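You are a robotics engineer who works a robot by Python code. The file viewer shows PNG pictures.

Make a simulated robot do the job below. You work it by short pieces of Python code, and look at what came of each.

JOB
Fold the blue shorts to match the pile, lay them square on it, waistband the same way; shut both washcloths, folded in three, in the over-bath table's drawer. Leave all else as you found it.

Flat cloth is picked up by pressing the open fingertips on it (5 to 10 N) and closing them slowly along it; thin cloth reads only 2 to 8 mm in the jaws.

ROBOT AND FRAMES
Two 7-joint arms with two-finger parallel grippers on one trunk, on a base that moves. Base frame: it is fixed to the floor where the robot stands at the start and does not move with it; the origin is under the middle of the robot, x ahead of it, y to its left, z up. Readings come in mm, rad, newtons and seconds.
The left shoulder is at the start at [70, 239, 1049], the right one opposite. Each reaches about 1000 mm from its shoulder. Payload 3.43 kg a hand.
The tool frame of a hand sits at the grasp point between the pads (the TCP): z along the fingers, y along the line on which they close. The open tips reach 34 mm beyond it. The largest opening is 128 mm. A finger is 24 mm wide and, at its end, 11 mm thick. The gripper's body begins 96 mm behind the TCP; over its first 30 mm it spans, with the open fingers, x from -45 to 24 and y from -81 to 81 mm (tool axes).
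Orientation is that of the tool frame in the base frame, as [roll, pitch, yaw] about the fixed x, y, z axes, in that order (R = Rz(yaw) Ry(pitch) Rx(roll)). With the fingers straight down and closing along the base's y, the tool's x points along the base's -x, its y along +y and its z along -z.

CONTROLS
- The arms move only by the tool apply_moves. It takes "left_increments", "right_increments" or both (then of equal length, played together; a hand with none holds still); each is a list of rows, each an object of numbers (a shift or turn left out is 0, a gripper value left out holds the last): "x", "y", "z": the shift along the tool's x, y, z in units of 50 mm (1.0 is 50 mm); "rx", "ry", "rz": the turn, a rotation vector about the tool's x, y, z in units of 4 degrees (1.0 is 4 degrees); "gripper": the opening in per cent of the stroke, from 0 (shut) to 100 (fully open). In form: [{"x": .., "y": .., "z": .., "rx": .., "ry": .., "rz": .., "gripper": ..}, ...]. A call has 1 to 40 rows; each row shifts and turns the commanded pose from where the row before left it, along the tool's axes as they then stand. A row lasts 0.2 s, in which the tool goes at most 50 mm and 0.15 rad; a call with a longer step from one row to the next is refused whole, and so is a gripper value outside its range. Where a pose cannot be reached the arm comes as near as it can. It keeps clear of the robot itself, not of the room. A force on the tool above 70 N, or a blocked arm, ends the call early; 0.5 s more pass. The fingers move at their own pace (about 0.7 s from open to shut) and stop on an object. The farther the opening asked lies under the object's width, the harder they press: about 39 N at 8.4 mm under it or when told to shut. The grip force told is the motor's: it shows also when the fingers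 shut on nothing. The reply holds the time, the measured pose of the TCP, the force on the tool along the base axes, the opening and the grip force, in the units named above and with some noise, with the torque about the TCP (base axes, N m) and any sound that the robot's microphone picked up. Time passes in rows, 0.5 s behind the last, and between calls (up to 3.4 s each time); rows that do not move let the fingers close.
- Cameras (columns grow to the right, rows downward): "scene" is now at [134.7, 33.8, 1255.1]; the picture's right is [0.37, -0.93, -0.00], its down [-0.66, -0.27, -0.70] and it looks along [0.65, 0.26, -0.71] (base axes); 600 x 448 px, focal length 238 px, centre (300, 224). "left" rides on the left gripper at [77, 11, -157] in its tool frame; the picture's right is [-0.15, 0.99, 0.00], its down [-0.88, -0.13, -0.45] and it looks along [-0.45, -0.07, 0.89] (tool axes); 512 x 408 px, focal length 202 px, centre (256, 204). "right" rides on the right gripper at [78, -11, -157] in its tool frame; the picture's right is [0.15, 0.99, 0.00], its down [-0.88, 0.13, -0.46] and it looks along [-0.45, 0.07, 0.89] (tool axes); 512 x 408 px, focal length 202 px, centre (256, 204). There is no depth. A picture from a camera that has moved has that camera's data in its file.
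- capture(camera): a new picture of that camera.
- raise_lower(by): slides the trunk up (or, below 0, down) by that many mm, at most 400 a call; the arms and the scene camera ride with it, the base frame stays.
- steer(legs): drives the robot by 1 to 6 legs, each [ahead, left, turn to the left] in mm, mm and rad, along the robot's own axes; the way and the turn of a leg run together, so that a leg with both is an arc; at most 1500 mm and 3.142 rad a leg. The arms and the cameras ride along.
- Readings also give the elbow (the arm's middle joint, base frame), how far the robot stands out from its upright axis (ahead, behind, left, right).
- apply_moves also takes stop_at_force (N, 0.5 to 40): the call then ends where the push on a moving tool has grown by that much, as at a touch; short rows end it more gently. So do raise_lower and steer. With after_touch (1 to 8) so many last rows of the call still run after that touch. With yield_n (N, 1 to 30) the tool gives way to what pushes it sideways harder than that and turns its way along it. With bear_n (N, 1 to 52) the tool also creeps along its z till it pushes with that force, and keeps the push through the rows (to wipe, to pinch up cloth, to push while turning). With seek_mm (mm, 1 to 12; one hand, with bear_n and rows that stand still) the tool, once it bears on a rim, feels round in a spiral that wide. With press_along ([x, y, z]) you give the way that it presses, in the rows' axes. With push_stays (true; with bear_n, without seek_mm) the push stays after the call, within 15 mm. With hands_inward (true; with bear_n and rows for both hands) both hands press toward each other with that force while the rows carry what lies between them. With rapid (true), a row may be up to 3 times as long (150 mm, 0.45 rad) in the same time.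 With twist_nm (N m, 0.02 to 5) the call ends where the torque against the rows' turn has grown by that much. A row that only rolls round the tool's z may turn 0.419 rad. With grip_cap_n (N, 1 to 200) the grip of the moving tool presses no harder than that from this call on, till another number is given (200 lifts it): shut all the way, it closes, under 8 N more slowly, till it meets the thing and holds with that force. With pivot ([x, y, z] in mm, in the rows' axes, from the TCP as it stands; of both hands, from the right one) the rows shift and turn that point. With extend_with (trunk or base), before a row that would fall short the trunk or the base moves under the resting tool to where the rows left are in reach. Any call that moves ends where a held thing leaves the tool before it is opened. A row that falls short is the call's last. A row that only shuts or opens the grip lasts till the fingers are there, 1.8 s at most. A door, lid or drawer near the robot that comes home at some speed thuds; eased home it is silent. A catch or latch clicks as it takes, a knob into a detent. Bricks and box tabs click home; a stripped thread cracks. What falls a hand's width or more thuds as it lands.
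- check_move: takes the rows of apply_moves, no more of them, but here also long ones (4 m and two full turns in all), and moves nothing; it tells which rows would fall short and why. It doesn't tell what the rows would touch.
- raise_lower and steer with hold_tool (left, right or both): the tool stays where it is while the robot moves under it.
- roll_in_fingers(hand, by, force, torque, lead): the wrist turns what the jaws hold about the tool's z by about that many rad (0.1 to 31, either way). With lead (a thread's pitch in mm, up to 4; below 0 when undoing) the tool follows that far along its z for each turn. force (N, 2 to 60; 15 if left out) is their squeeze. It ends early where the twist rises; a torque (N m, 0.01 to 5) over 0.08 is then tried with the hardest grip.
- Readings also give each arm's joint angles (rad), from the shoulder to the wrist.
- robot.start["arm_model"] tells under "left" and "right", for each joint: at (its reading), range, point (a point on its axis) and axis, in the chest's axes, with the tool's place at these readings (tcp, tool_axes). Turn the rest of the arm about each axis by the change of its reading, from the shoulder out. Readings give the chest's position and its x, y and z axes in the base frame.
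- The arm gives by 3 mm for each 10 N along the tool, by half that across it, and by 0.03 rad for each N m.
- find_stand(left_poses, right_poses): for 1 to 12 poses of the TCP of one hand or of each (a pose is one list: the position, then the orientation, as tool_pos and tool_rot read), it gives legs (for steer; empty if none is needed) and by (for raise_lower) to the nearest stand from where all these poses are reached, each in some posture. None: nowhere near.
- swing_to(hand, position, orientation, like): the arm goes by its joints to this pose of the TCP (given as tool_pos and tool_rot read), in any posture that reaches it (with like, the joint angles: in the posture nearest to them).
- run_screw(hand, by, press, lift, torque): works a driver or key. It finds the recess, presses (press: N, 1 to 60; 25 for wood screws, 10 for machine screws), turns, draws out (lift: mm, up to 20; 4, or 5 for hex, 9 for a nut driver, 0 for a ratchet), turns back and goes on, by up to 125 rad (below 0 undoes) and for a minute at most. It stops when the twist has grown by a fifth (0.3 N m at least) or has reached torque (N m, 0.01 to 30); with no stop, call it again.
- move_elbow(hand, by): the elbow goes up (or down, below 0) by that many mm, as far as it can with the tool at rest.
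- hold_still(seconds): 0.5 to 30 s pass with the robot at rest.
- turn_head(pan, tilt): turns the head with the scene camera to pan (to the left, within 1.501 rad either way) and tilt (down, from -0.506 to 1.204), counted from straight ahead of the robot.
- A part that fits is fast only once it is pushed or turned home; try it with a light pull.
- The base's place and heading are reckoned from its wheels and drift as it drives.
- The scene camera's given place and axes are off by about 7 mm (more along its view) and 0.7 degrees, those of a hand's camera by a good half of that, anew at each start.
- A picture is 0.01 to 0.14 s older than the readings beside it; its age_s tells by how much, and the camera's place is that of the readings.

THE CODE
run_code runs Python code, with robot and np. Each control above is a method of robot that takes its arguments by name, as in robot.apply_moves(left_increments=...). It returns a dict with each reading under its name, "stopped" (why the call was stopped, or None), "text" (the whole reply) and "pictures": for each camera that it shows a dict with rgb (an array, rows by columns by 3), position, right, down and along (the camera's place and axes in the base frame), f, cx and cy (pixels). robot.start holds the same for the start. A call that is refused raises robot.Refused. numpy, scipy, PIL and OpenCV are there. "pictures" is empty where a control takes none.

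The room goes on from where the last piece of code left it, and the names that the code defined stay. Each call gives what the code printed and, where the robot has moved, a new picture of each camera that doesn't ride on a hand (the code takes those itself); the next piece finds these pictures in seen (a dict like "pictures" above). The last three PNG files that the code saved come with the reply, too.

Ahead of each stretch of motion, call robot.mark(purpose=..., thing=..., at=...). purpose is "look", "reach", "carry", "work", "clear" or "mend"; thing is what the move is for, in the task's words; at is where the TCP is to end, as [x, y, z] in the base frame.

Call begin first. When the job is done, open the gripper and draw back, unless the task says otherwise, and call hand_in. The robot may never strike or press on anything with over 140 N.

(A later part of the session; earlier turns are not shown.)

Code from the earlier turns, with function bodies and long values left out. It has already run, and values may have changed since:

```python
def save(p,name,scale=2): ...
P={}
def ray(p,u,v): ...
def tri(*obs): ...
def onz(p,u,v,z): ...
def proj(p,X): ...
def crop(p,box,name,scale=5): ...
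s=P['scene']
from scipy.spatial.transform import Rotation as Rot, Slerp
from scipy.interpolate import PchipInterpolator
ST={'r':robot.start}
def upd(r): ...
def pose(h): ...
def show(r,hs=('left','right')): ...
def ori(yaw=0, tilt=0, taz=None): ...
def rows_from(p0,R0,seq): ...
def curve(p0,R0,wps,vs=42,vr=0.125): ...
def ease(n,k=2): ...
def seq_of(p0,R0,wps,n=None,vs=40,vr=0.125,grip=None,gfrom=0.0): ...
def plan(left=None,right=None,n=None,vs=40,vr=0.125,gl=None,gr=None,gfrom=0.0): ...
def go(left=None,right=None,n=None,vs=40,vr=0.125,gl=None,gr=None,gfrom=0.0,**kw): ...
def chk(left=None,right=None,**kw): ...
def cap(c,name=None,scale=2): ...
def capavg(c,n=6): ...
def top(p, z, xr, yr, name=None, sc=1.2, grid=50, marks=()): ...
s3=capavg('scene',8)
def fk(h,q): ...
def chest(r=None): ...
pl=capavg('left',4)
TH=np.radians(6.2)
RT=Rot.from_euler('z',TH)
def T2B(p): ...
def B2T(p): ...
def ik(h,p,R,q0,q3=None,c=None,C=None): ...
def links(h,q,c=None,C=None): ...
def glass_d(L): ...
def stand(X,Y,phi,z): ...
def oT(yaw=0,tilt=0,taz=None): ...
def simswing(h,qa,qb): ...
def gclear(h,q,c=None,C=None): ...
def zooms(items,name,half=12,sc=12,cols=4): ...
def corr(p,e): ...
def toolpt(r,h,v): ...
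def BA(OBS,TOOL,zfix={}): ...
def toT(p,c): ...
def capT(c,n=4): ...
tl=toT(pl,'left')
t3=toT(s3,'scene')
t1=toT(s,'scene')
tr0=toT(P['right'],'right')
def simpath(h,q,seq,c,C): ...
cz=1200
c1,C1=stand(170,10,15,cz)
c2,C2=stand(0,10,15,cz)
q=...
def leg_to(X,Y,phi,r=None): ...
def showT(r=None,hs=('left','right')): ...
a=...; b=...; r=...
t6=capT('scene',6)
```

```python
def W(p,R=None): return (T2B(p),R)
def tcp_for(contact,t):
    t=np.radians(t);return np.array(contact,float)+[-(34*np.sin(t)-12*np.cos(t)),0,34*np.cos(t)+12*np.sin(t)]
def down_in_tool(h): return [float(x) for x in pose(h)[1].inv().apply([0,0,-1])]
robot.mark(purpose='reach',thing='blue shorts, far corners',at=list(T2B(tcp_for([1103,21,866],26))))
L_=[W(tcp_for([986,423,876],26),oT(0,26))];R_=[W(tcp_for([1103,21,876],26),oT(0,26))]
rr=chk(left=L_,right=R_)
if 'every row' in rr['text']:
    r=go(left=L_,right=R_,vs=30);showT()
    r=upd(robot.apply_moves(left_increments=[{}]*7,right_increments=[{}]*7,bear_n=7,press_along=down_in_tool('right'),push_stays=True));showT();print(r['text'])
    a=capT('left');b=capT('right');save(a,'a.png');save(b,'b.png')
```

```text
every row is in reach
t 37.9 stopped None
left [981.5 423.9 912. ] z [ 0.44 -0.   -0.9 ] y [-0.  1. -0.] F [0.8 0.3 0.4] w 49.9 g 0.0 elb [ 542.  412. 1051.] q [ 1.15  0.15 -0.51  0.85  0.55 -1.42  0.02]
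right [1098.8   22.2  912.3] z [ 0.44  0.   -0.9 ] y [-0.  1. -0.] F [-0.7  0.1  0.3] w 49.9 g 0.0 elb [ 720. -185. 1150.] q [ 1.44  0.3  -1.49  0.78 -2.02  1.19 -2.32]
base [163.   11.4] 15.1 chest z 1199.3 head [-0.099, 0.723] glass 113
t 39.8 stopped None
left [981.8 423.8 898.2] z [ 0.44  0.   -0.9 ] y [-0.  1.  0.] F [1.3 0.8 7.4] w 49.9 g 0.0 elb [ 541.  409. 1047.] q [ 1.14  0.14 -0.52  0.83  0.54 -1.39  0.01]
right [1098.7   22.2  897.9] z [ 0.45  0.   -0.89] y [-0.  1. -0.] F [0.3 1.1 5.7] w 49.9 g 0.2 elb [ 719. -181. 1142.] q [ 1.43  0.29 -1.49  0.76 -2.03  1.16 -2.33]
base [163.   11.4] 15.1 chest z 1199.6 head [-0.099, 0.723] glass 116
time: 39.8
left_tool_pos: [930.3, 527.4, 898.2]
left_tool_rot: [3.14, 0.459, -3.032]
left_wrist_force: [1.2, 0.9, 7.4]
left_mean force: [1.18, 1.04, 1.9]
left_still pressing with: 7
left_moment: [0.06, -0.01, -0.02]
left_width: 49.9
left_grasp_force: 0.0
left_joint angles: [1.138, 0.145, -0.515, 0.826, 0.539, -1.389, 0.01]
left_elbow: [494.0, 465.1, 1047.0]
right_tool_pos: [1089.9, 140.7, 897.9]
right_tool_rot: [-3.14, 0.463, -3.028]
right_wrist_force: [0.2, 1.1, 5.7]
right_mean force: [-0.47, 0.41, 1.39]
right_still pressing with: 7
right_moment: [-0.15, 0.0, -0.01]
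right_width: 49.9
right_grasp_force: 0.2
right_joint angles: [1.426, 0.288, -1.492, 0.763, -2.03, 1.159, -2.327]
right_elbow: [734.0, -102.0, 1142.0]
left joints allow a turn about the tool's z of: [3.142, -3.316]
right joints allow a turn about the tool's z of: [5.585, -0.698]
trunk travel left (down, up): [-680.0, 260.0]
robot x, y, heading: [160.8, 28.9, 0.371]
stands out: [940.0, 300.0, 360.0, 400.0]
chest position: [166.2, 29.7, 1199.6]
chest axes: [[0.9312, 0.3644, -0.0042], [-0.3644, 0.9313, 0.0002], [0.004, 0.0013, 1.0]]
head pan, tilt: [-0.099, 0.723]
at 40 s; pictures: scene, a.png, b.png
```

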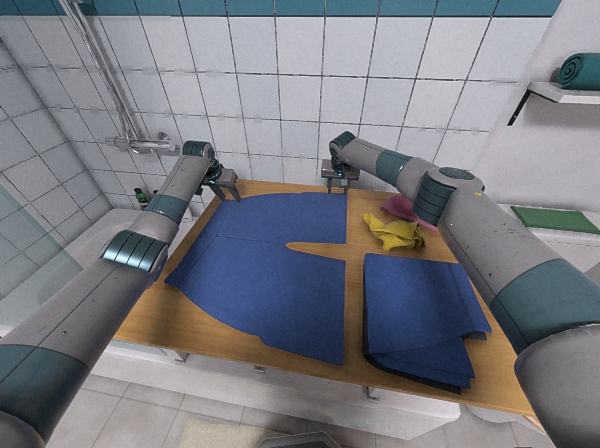

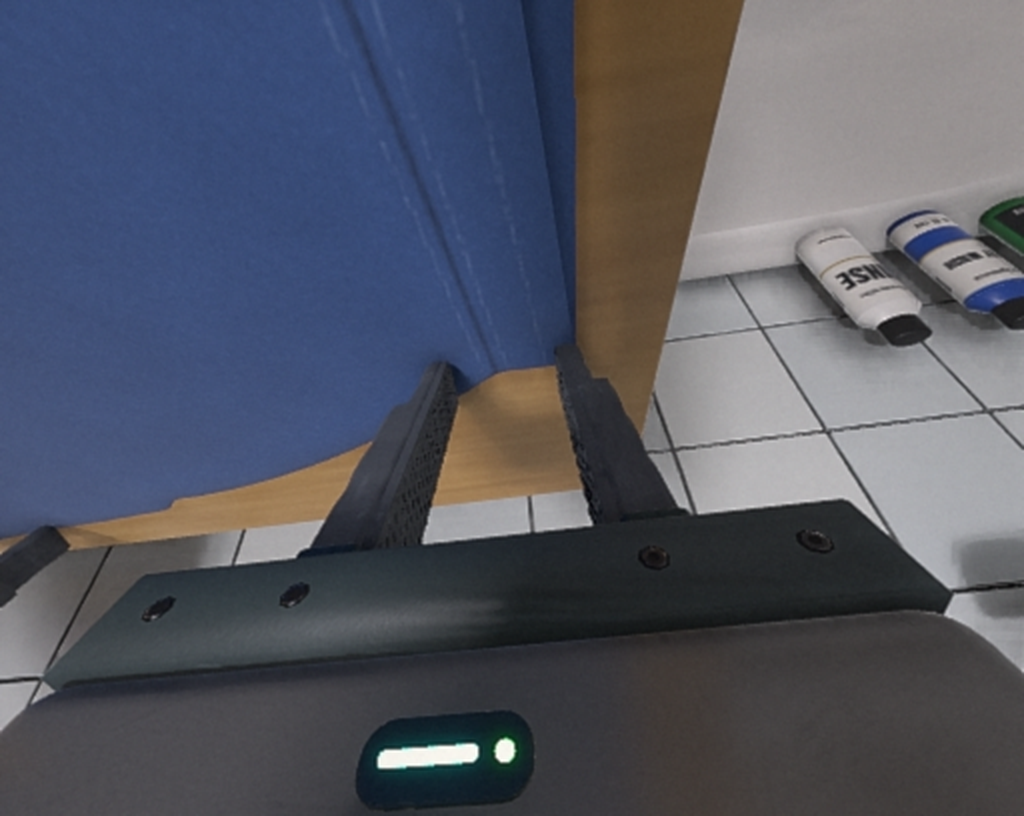

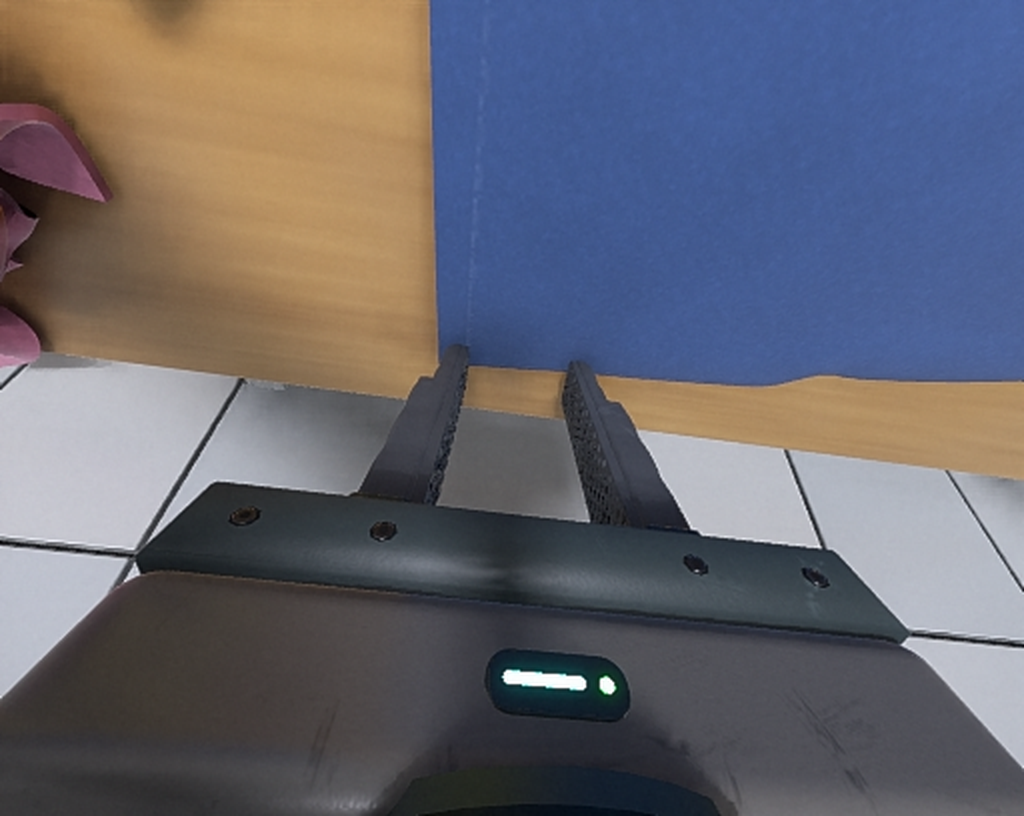

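```python
def pinch_rows(w0,shift,step=5,hold=2,pre=1):
    # shift: mm along the tool's y over the whole closing
    ws=list(np.arange(w0-step,9.9,-step))+[0];rows=[{} for _ in range(pre)];last=w0
    for w in ws:
        rows.append({'gripper':float(w/1.28),'y':float(shift*(last-max(w,4))/(w0-4)/50)});last=max(w,4)
    return rows+[{} for _ in range(hold)]
robot.mark(purpose='work',thing='blue shorts, pinch far corners',at=list(T2B([1099,45,898])))
r=upd(robot.apply_moves(left_increments=pinch_rows(50,-23),right_increments=pinch_rows(50,23),bear_n=7,press_along=down_in_tool('right')));showT()
a=capT('left');b=capT('right');save(a,'a.png');save(b,'b.png')
```

```text
t 42.9 stopped None
left [981.4 402.4 898.4] z [ 0.45  0.   -0.89] y [-0.  1.  0.] F [0.7 3.7 7.4] w 7.7 g 36.9 elb [ 542.  400. 1040.] q [ 1.12  0.13 -0.52  0.87  0.52 -1.4   0.05]
right [1099.3   44.7  897.7] z [ 0.44 -0.   -0.9 ] y [ 0.  1. -0.] F [-0.8 -1.9  7.7] w 2.6 g 39.2 elb [ 717. -151. 1143.] q [ 1.43  0.22 -1.49  0.67 -2.02  1.16 -2.34]
base [163.   11.4] 15.1 chest z 1199.4 head [-0.099, 0.723] glass 124
at 43 s; pictures: scene, a.png, b.png
```

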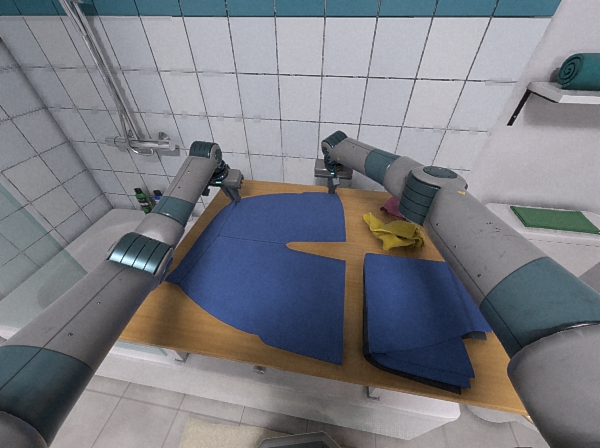

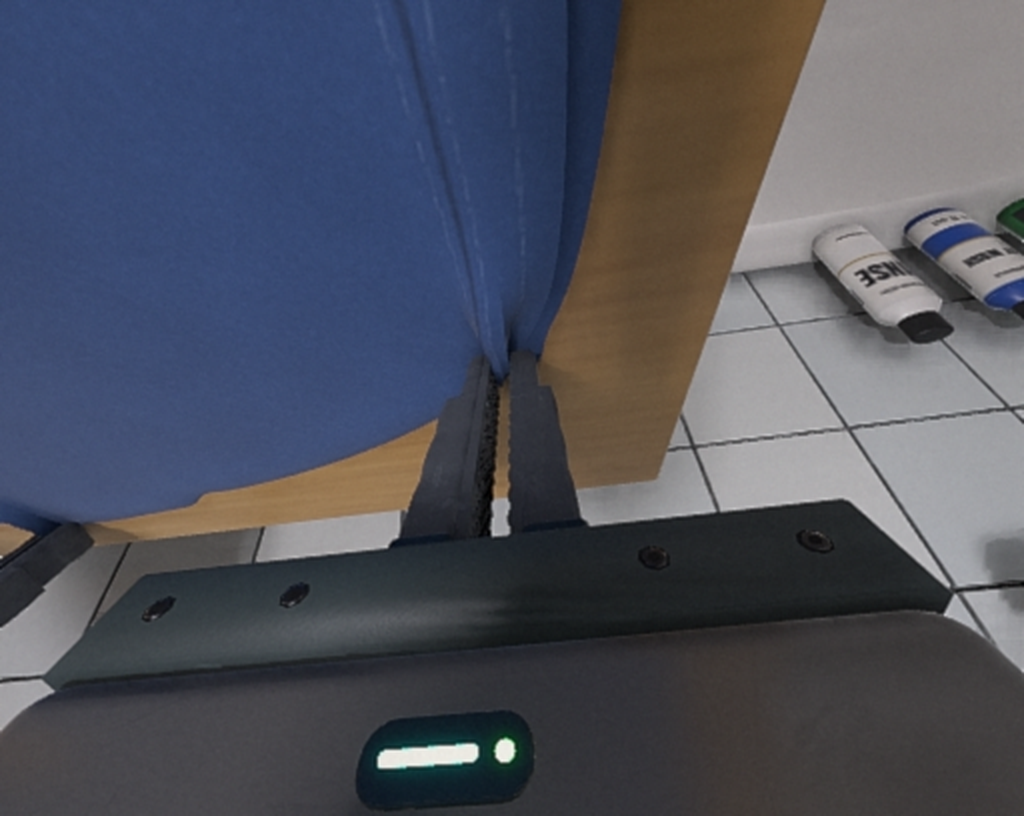

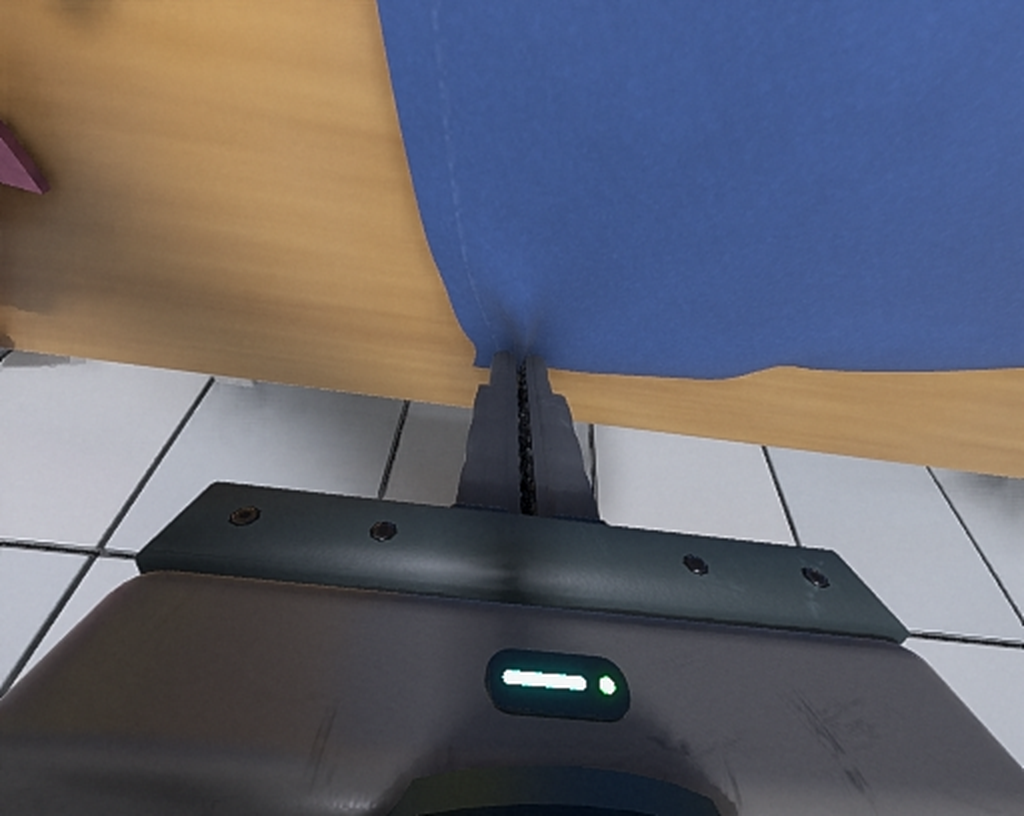

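```python
robot.mark(purpose='work',thing='blue shorts, fold far leg onto near leg',at=list(T2B(tcp_for([1005,42,1060],30))))
L_=[W(tcp_for([978,402,905],27),oT(0,27)),W(tcp_for([945,402,968],30),oT(0,30))]
R_=[W(tcp_for([1080,44,945],27),oT(0,27)),W(tcp_for([1005,42,1060],30),oT(0,30))]
rr=chk(left=L_,right=R_,vs=28)
if 'every row' in rr['text']:
    r=go(left=L_,right=R_,vs=28);showT()
    a=capT('left');b=capT('right');save(a,'a.png');save(b,'b.png');save(capT('scene'),'c.png')
```

```text
every row is in reach
t 45.6 stopped None
left [939.5 400.3 999.4] z [ 0.49 -0.   -0.87] y [ 0.  1. -0.] F [ 0.6  1.  -1. ] w 5.5 g 27.9 elb [ 527.  434. 1039.] q [ 1.11  0.21 -0.48  1.23  0.55 -1.66  0.15]
right [ 998.2   41.3 1091.9] z [ 0.5   0.01 -0.87] y [-0.    1.    0.01] F [-0.1  0.9 -0.6] w 2.6 g 38.5 elb [ 718. -256. 1244.] q [ 1.68  0.46 -1.47  1.37 -1.99  1.52 -1.99]
base [163.   11.4] 15.1 chest z 1199.3 head [-0.099, 0.723] glass 89
at 46 s; pictures: scene, a.png, b.png, c.png
```

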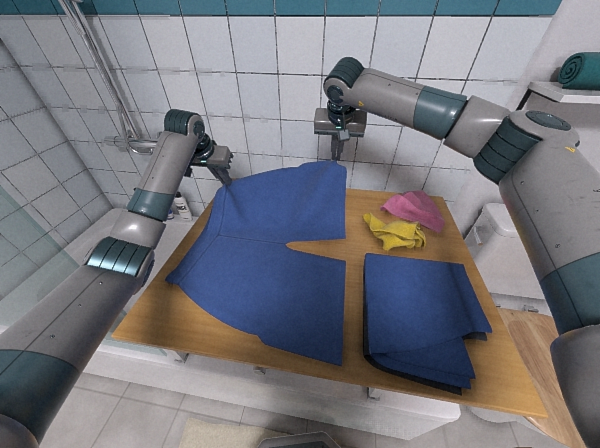

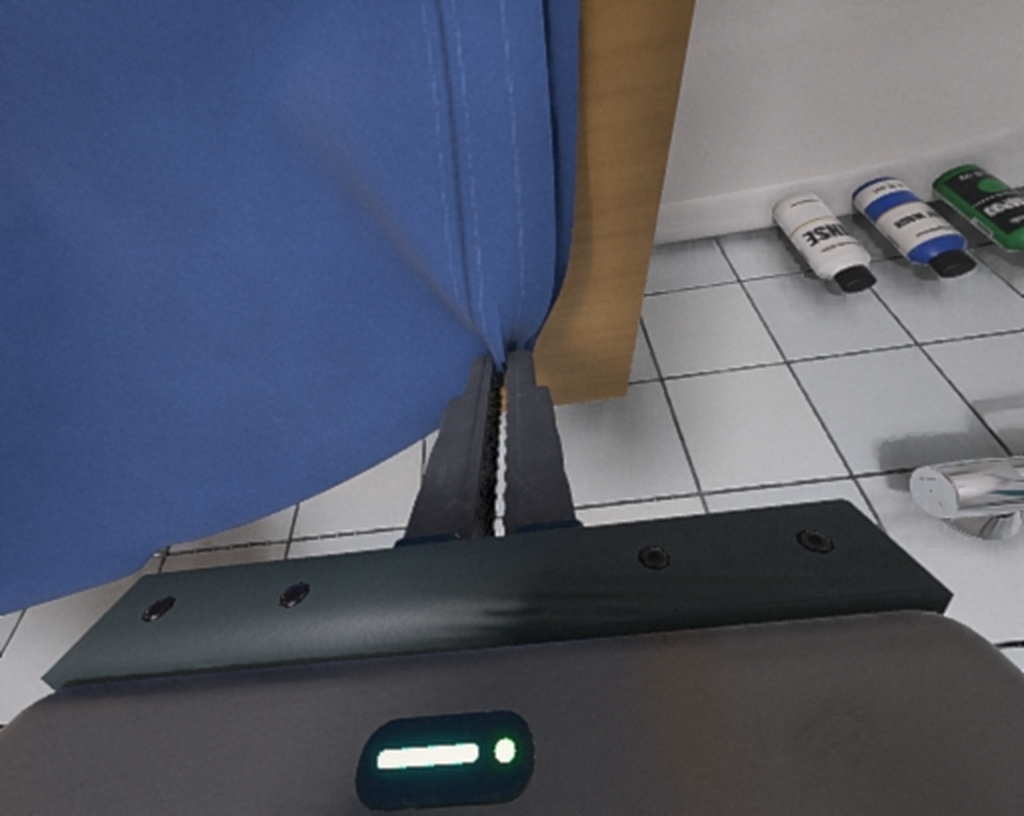

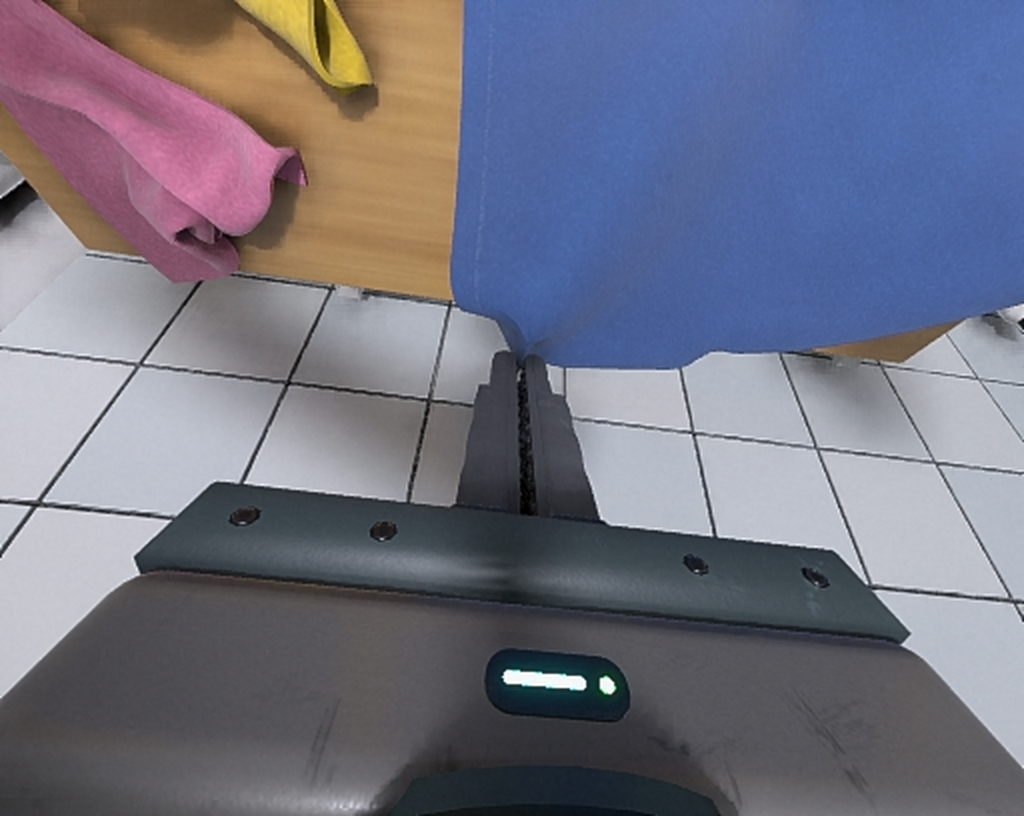

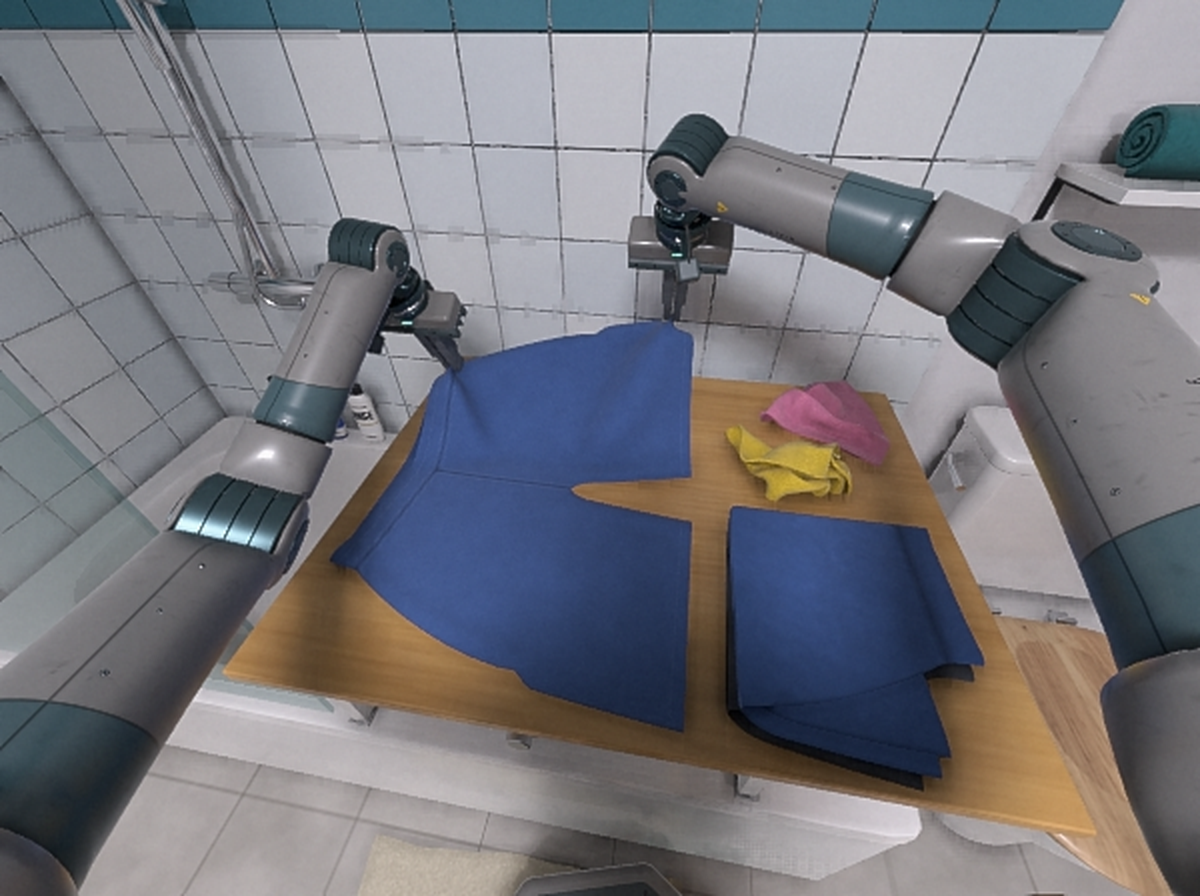

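```python
robot.mark(purpose='work',thing='blue shorts, fold far leg onto near leg',at=list(T2B([835,41,1092])))
r=upd(robot.steer(legs=[leg_to(0,10,15)]));showT()
t7=capT('scene');save(t7,'c.png');top(t7,866,(420,1200),(-440,540),'a.png',sc=1.2)
```

```text
t 48.1 stopped None
left [778.1 397.9 999.2] z [ 0.49 -0.   -0.87] y [ 0.01  1.   -0.  ] F [ 1.2  1.1 -0.3] w 5.5 g 28.3 elb [ 366.  431. 1039.] q [ 1.11  0.21 -0.48  1.24  0.55 -1.66  0.15]
right [ 836.3   38.8 1091.3] z [ 0.49  0.01 -0.87] y [-0.    1.    0.01] F [-0.8 -0.  -0.6] w 2.6 g 39.2 elb [ 555. -258. 1244.] q [ 1.68  0.46 -1.47  1.37 -1.98  1.52 -1.99]
base [0.3 6.7] 14.9 chest z 1199.3 head [-0.099, 0.723] glass 109
at 49 s; pictures: scene, c.png, a.png
```

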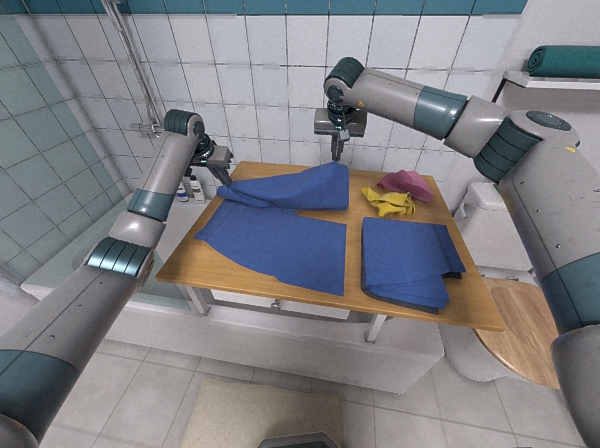

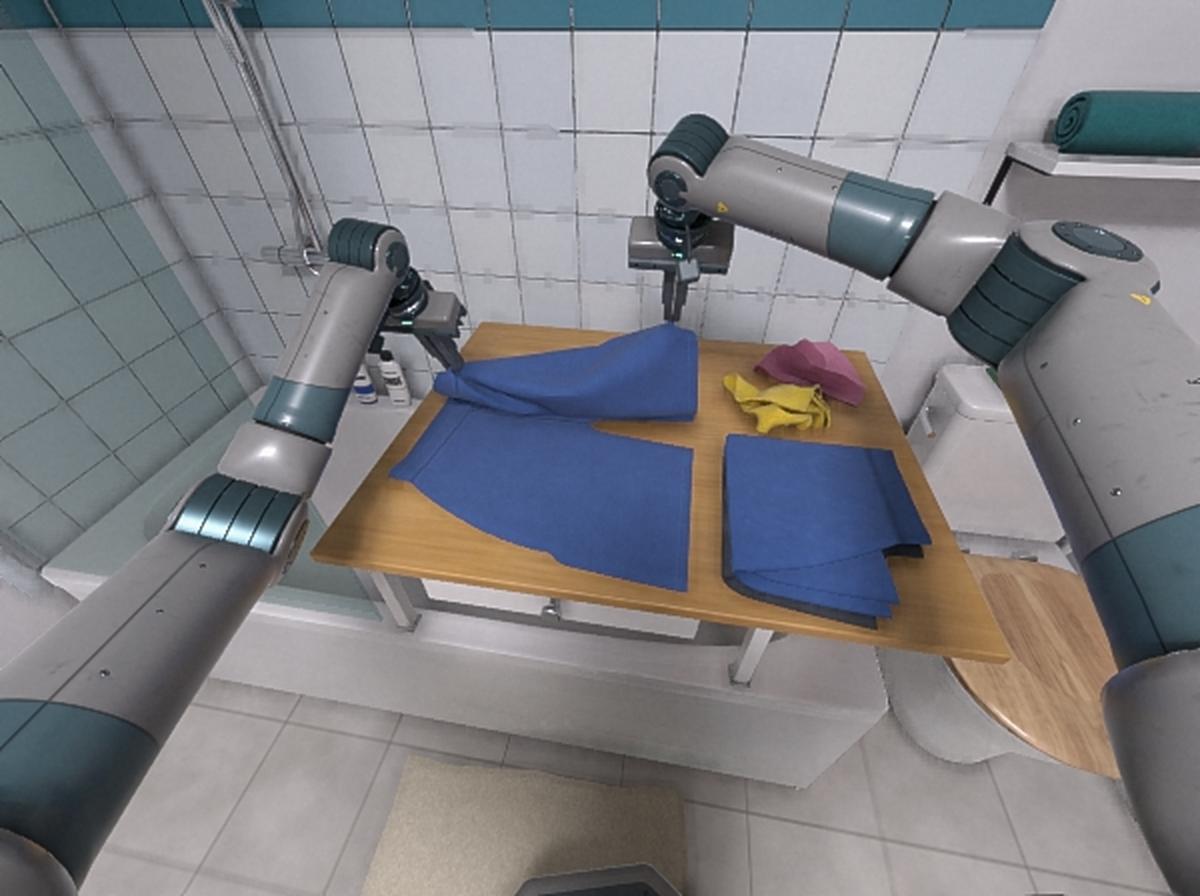

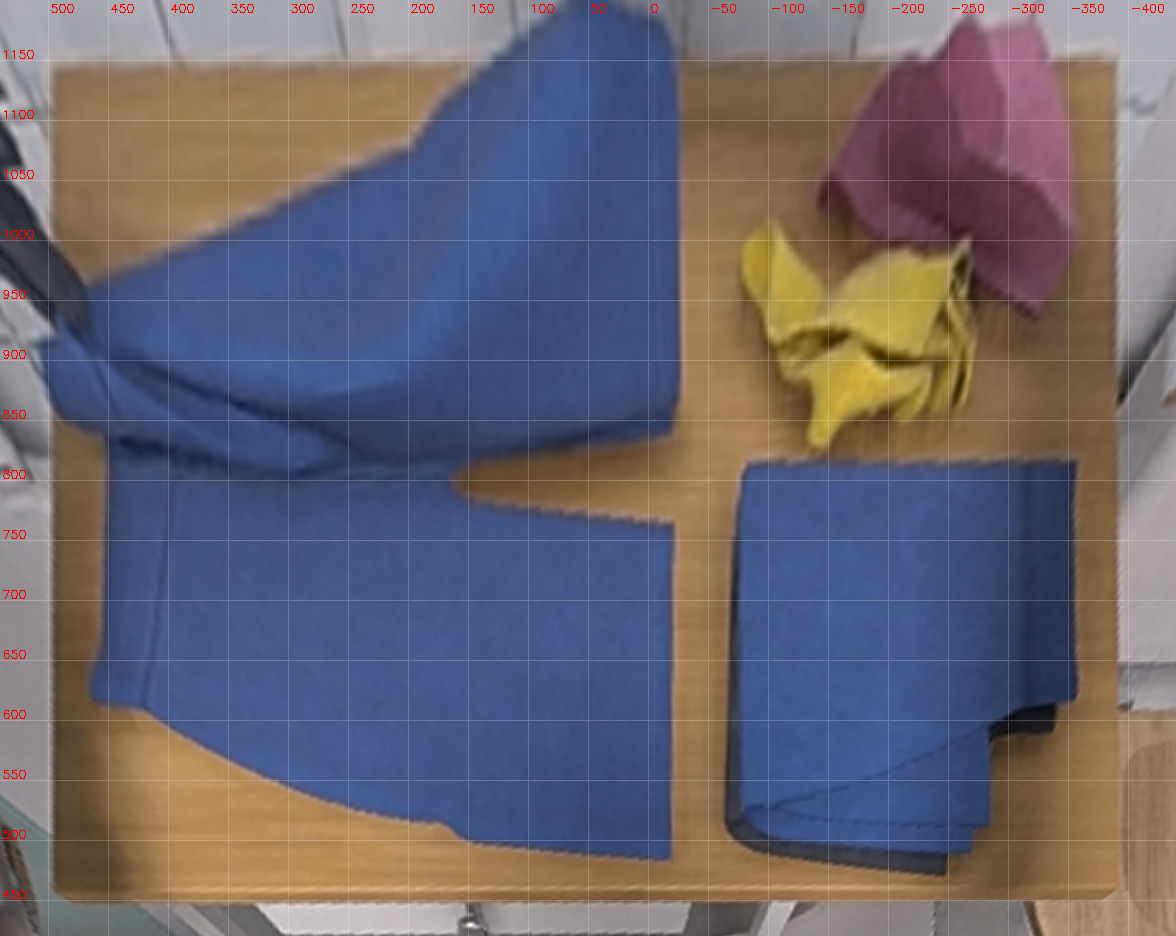

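```python
a=capT('left');b=capT('right');save(a,'a.png');save(b,'b.png');crop(t7,(180,130,380,310),'c.png',6)
```

```text
at 52 s; pictures: a.png, b.png, c.png
```

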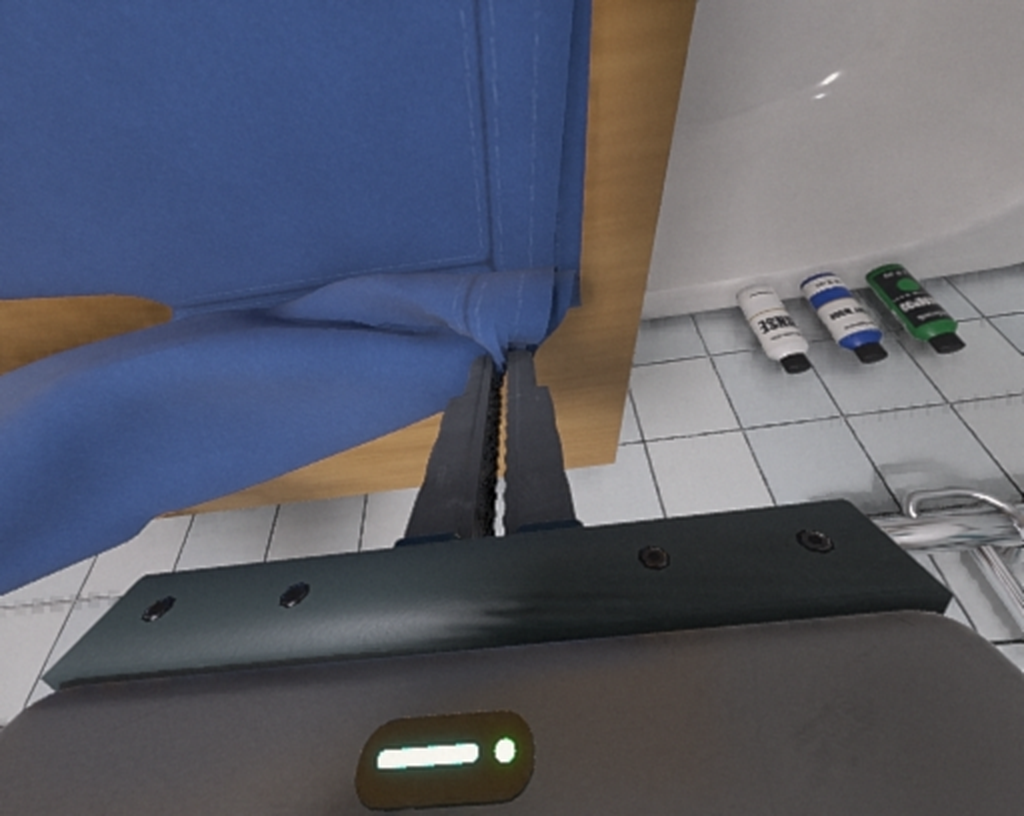

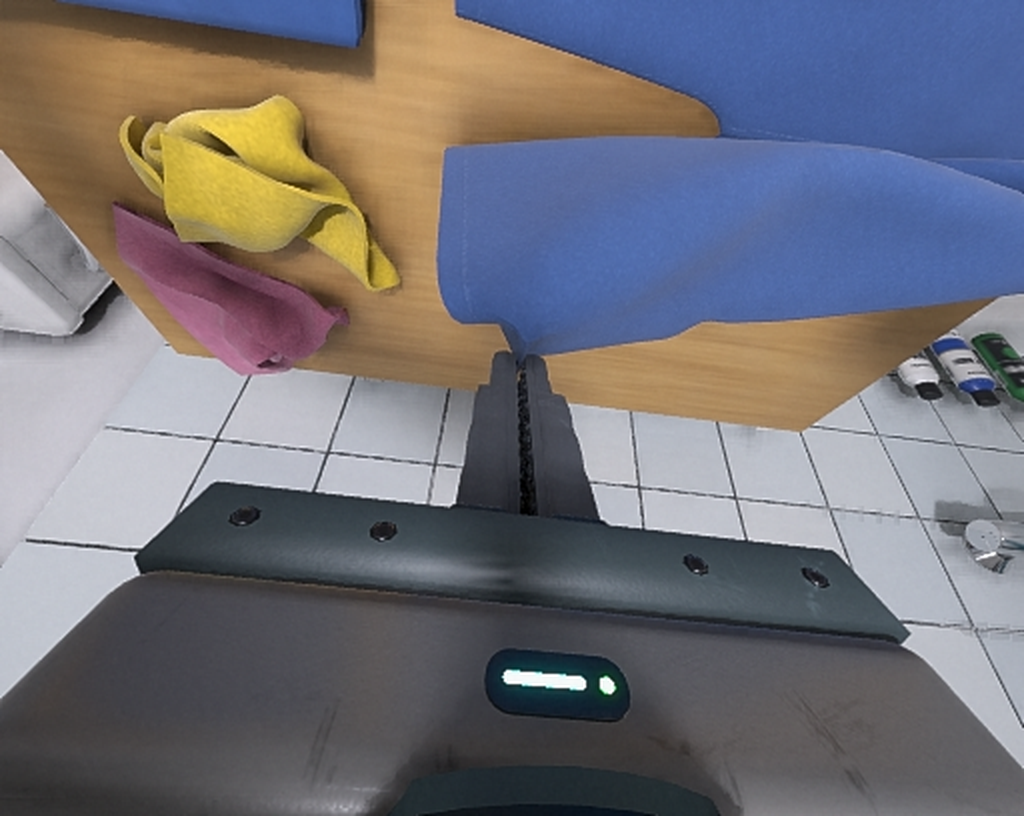

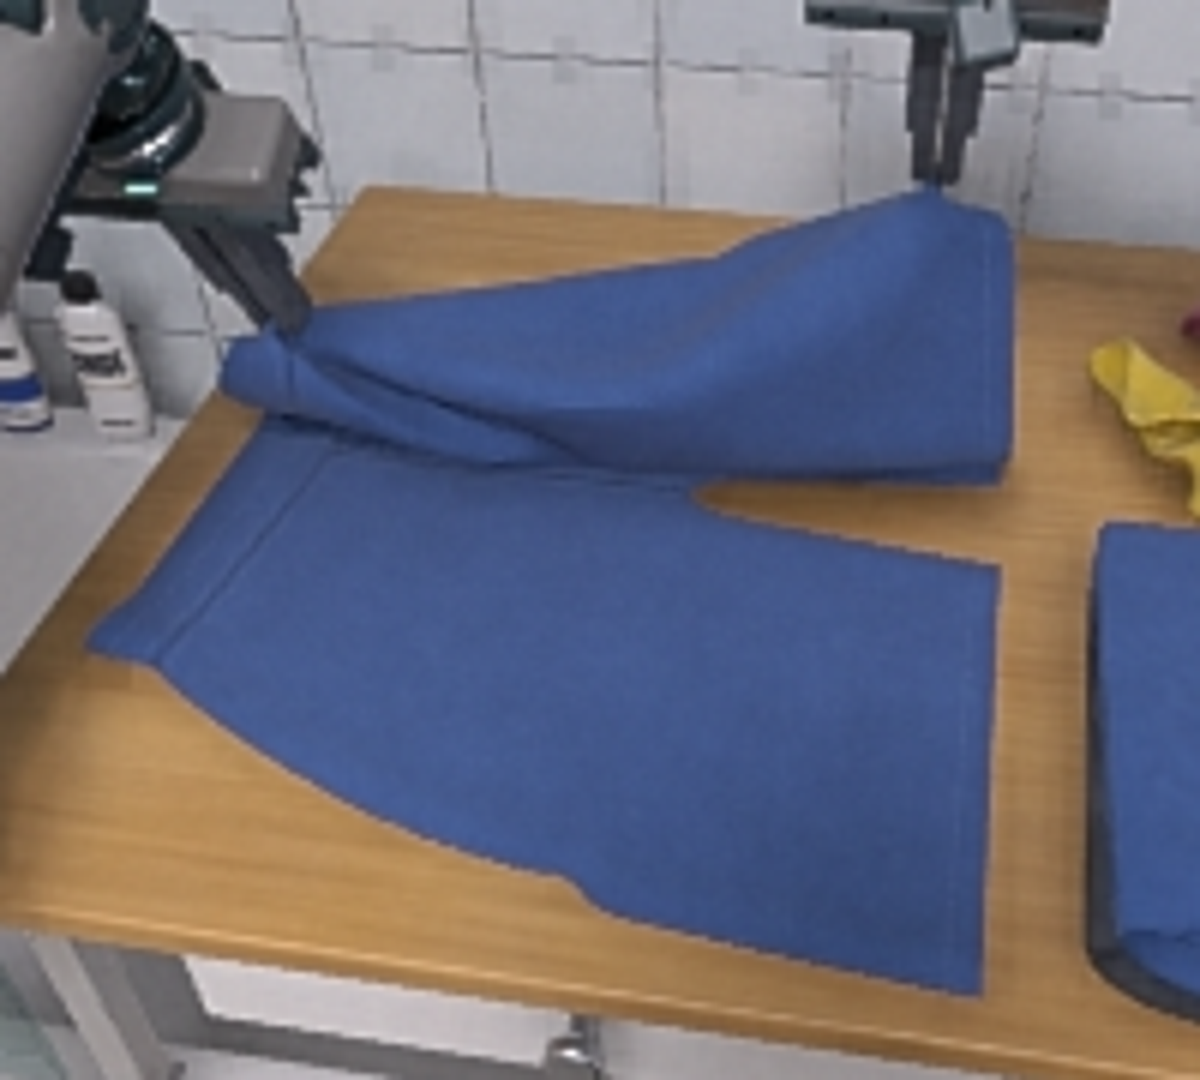

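```python
Z0=862
def C(x,y,h,t): return W(tcp_for([x,y,Z0+h],t),oT(0,t))
robot.mark(purpose='work',thing='blue shorts, fold far leg onto near leg',at=list(T2B(tcp_for([505,27,Z0+40],32))))
L_=[C(765,408,160,40),C(690,412,135,45),C(640,414,80,48),C(622,414,35,50)]
R_=[C(765,30,265,30),C(620,27,225,30),C(535,27,125,32),C(505,27,40,32)]
def sync(wl,wr,ns,k=2):
    # both hands pass their waypoints at the same rows
    out={}
    for h,w in(('left',wl),('right',wr)):
        if w is None: continue
        p0,R0=pose(h);Ps=[p0]+[np.array(x[0],float) for x in w];Rs=[R0]
        for x in w: Rs.append(x[1] if x[1] is not None else Rs[-1])
        T=np.r_[0,np.cumsum(ns)].astype(float);fp=PchipInterpolator(T,np.array(Ps));fr=Slerp(T,Rot.concatenate(Rs))
        n=int(np.ceil(T[-1]))+k;ts=np.clip(ease(n,k)*T[-1],0,T[-1])
        out[h+'_increments']=rows_from(p0,R0,[(fp(t),fr(t),None) for t in ts])
    return out
pl_=sync(L_,R_,[4,5,4.5,3.5])
rr=robot.check_move(**pl_);print(rr['text'])
if 'every row' in rr['text']:
    r=upd(robot.apply_moves(**pl_));showT()
    t7=capT('scene');crop(t7,(130,130,400,330),'c.png',4);a=capT('left');b=capT('right');save(a,'a.png');save(b,'b.png')
```

```text
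every row is in reach
t 56.2 stopped None
left [601.6 412.7 928.1] z [ 0.76 -0.   -0.65] y [ 0.  1. -0.] F [ 1.9 -1.7  0.4] w 5.5 g 28.0 elb [164. 491. 875.] q [ 0.5   0.47 -0.3   2.07  0.48 -1.48  0.28]
right [496.4  28.  938.7] z [ 0.53  0.01 -0.85] y [-0.    1.    0.01] F [0.5 4.1 0.9] w 2.6 g 39.1 elb [ 559. -246. 1208.] q [ 1.61  0.44 -1.83  2.44 -2.17  1.75 -0.86]
base [0.3 6.7] 14.9 chest z 1199.5 head [-0.099, 0.723] glass 111
at 56 s; pictures: scene, c.png, a.png, b.png
```

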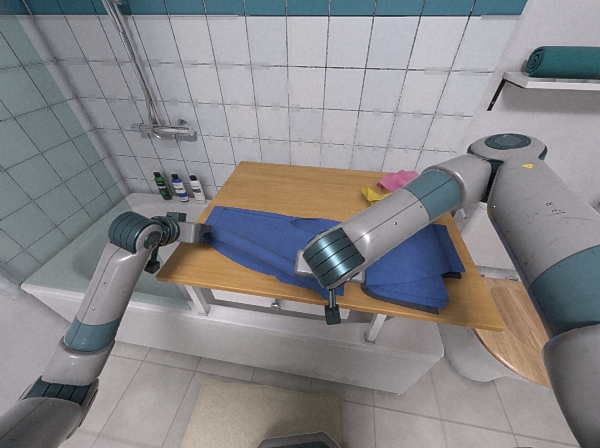

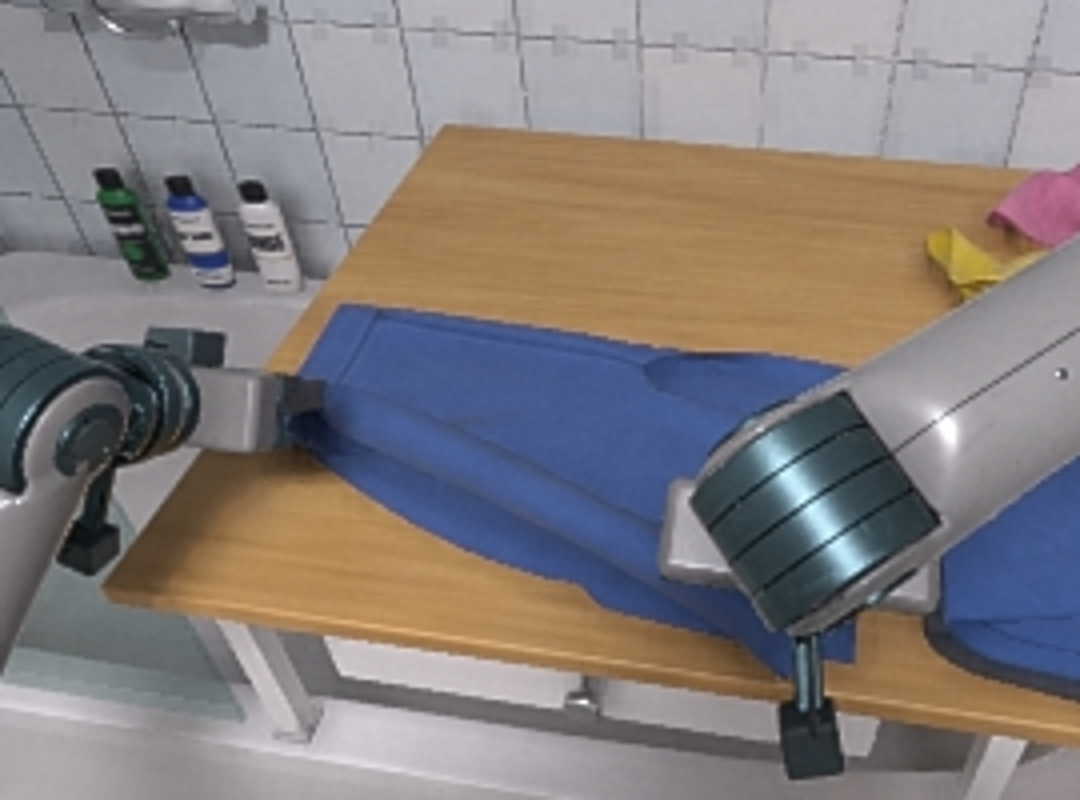

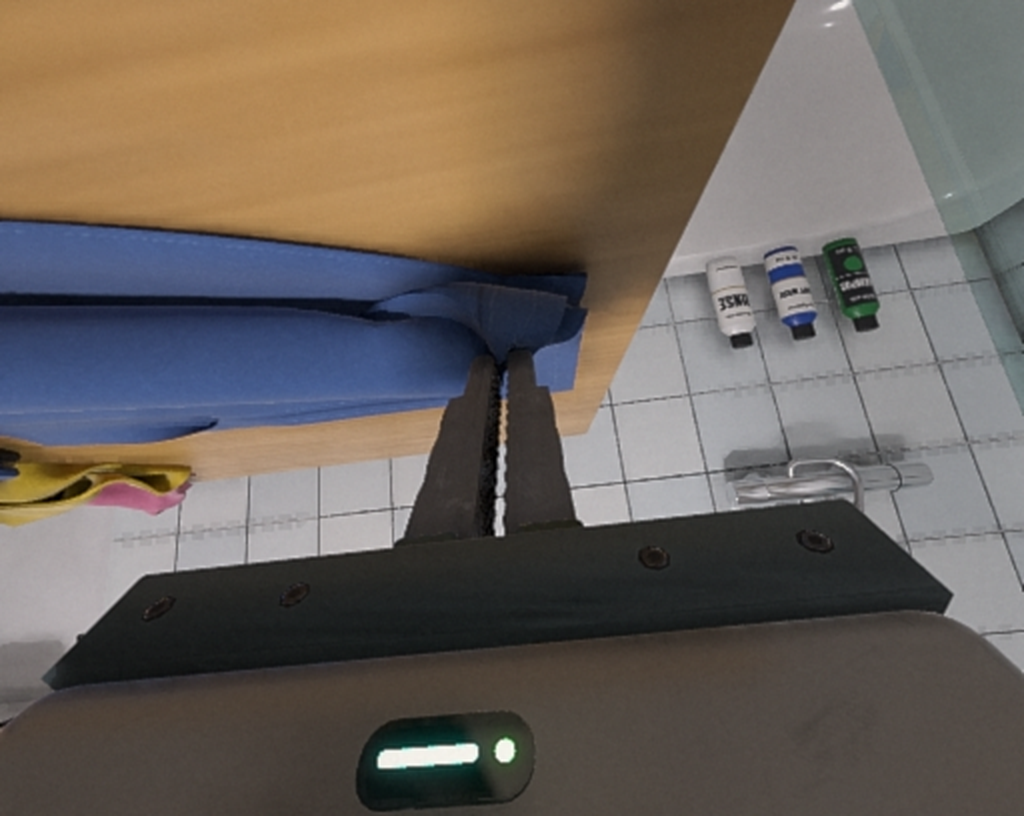

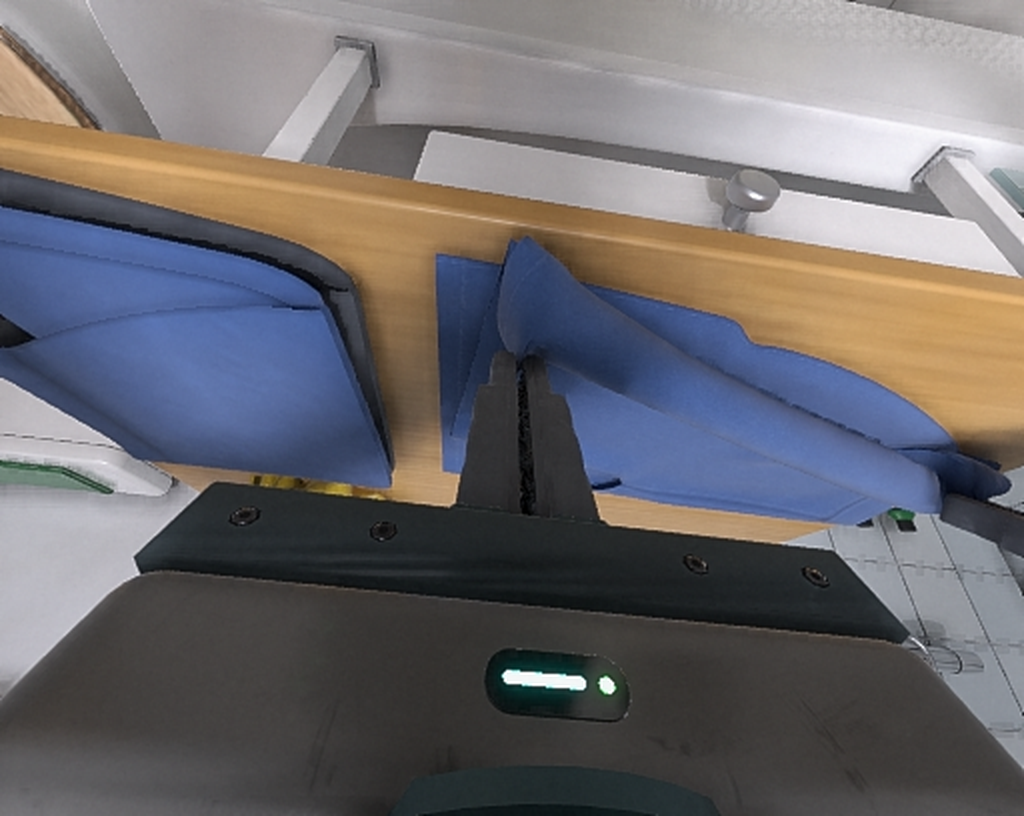

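```python
t7=capT('scene',8)
top(t7,870,(430,900),(-100,520),'a.png',sc=2)
b=capT('right',6);top(b,870,(430,900),(-100,520),'b.png',sc=2)
print('corner R',onz(b,218,127,864),tri((b,261,118.5),(t7,327,299)))
```

```text
corner R [487.7 -18.2 864. ] (array([464.9,  22.8, 871.6]), [0.2, 0.2])
at 56 s; pictures: a.png, b.png
```

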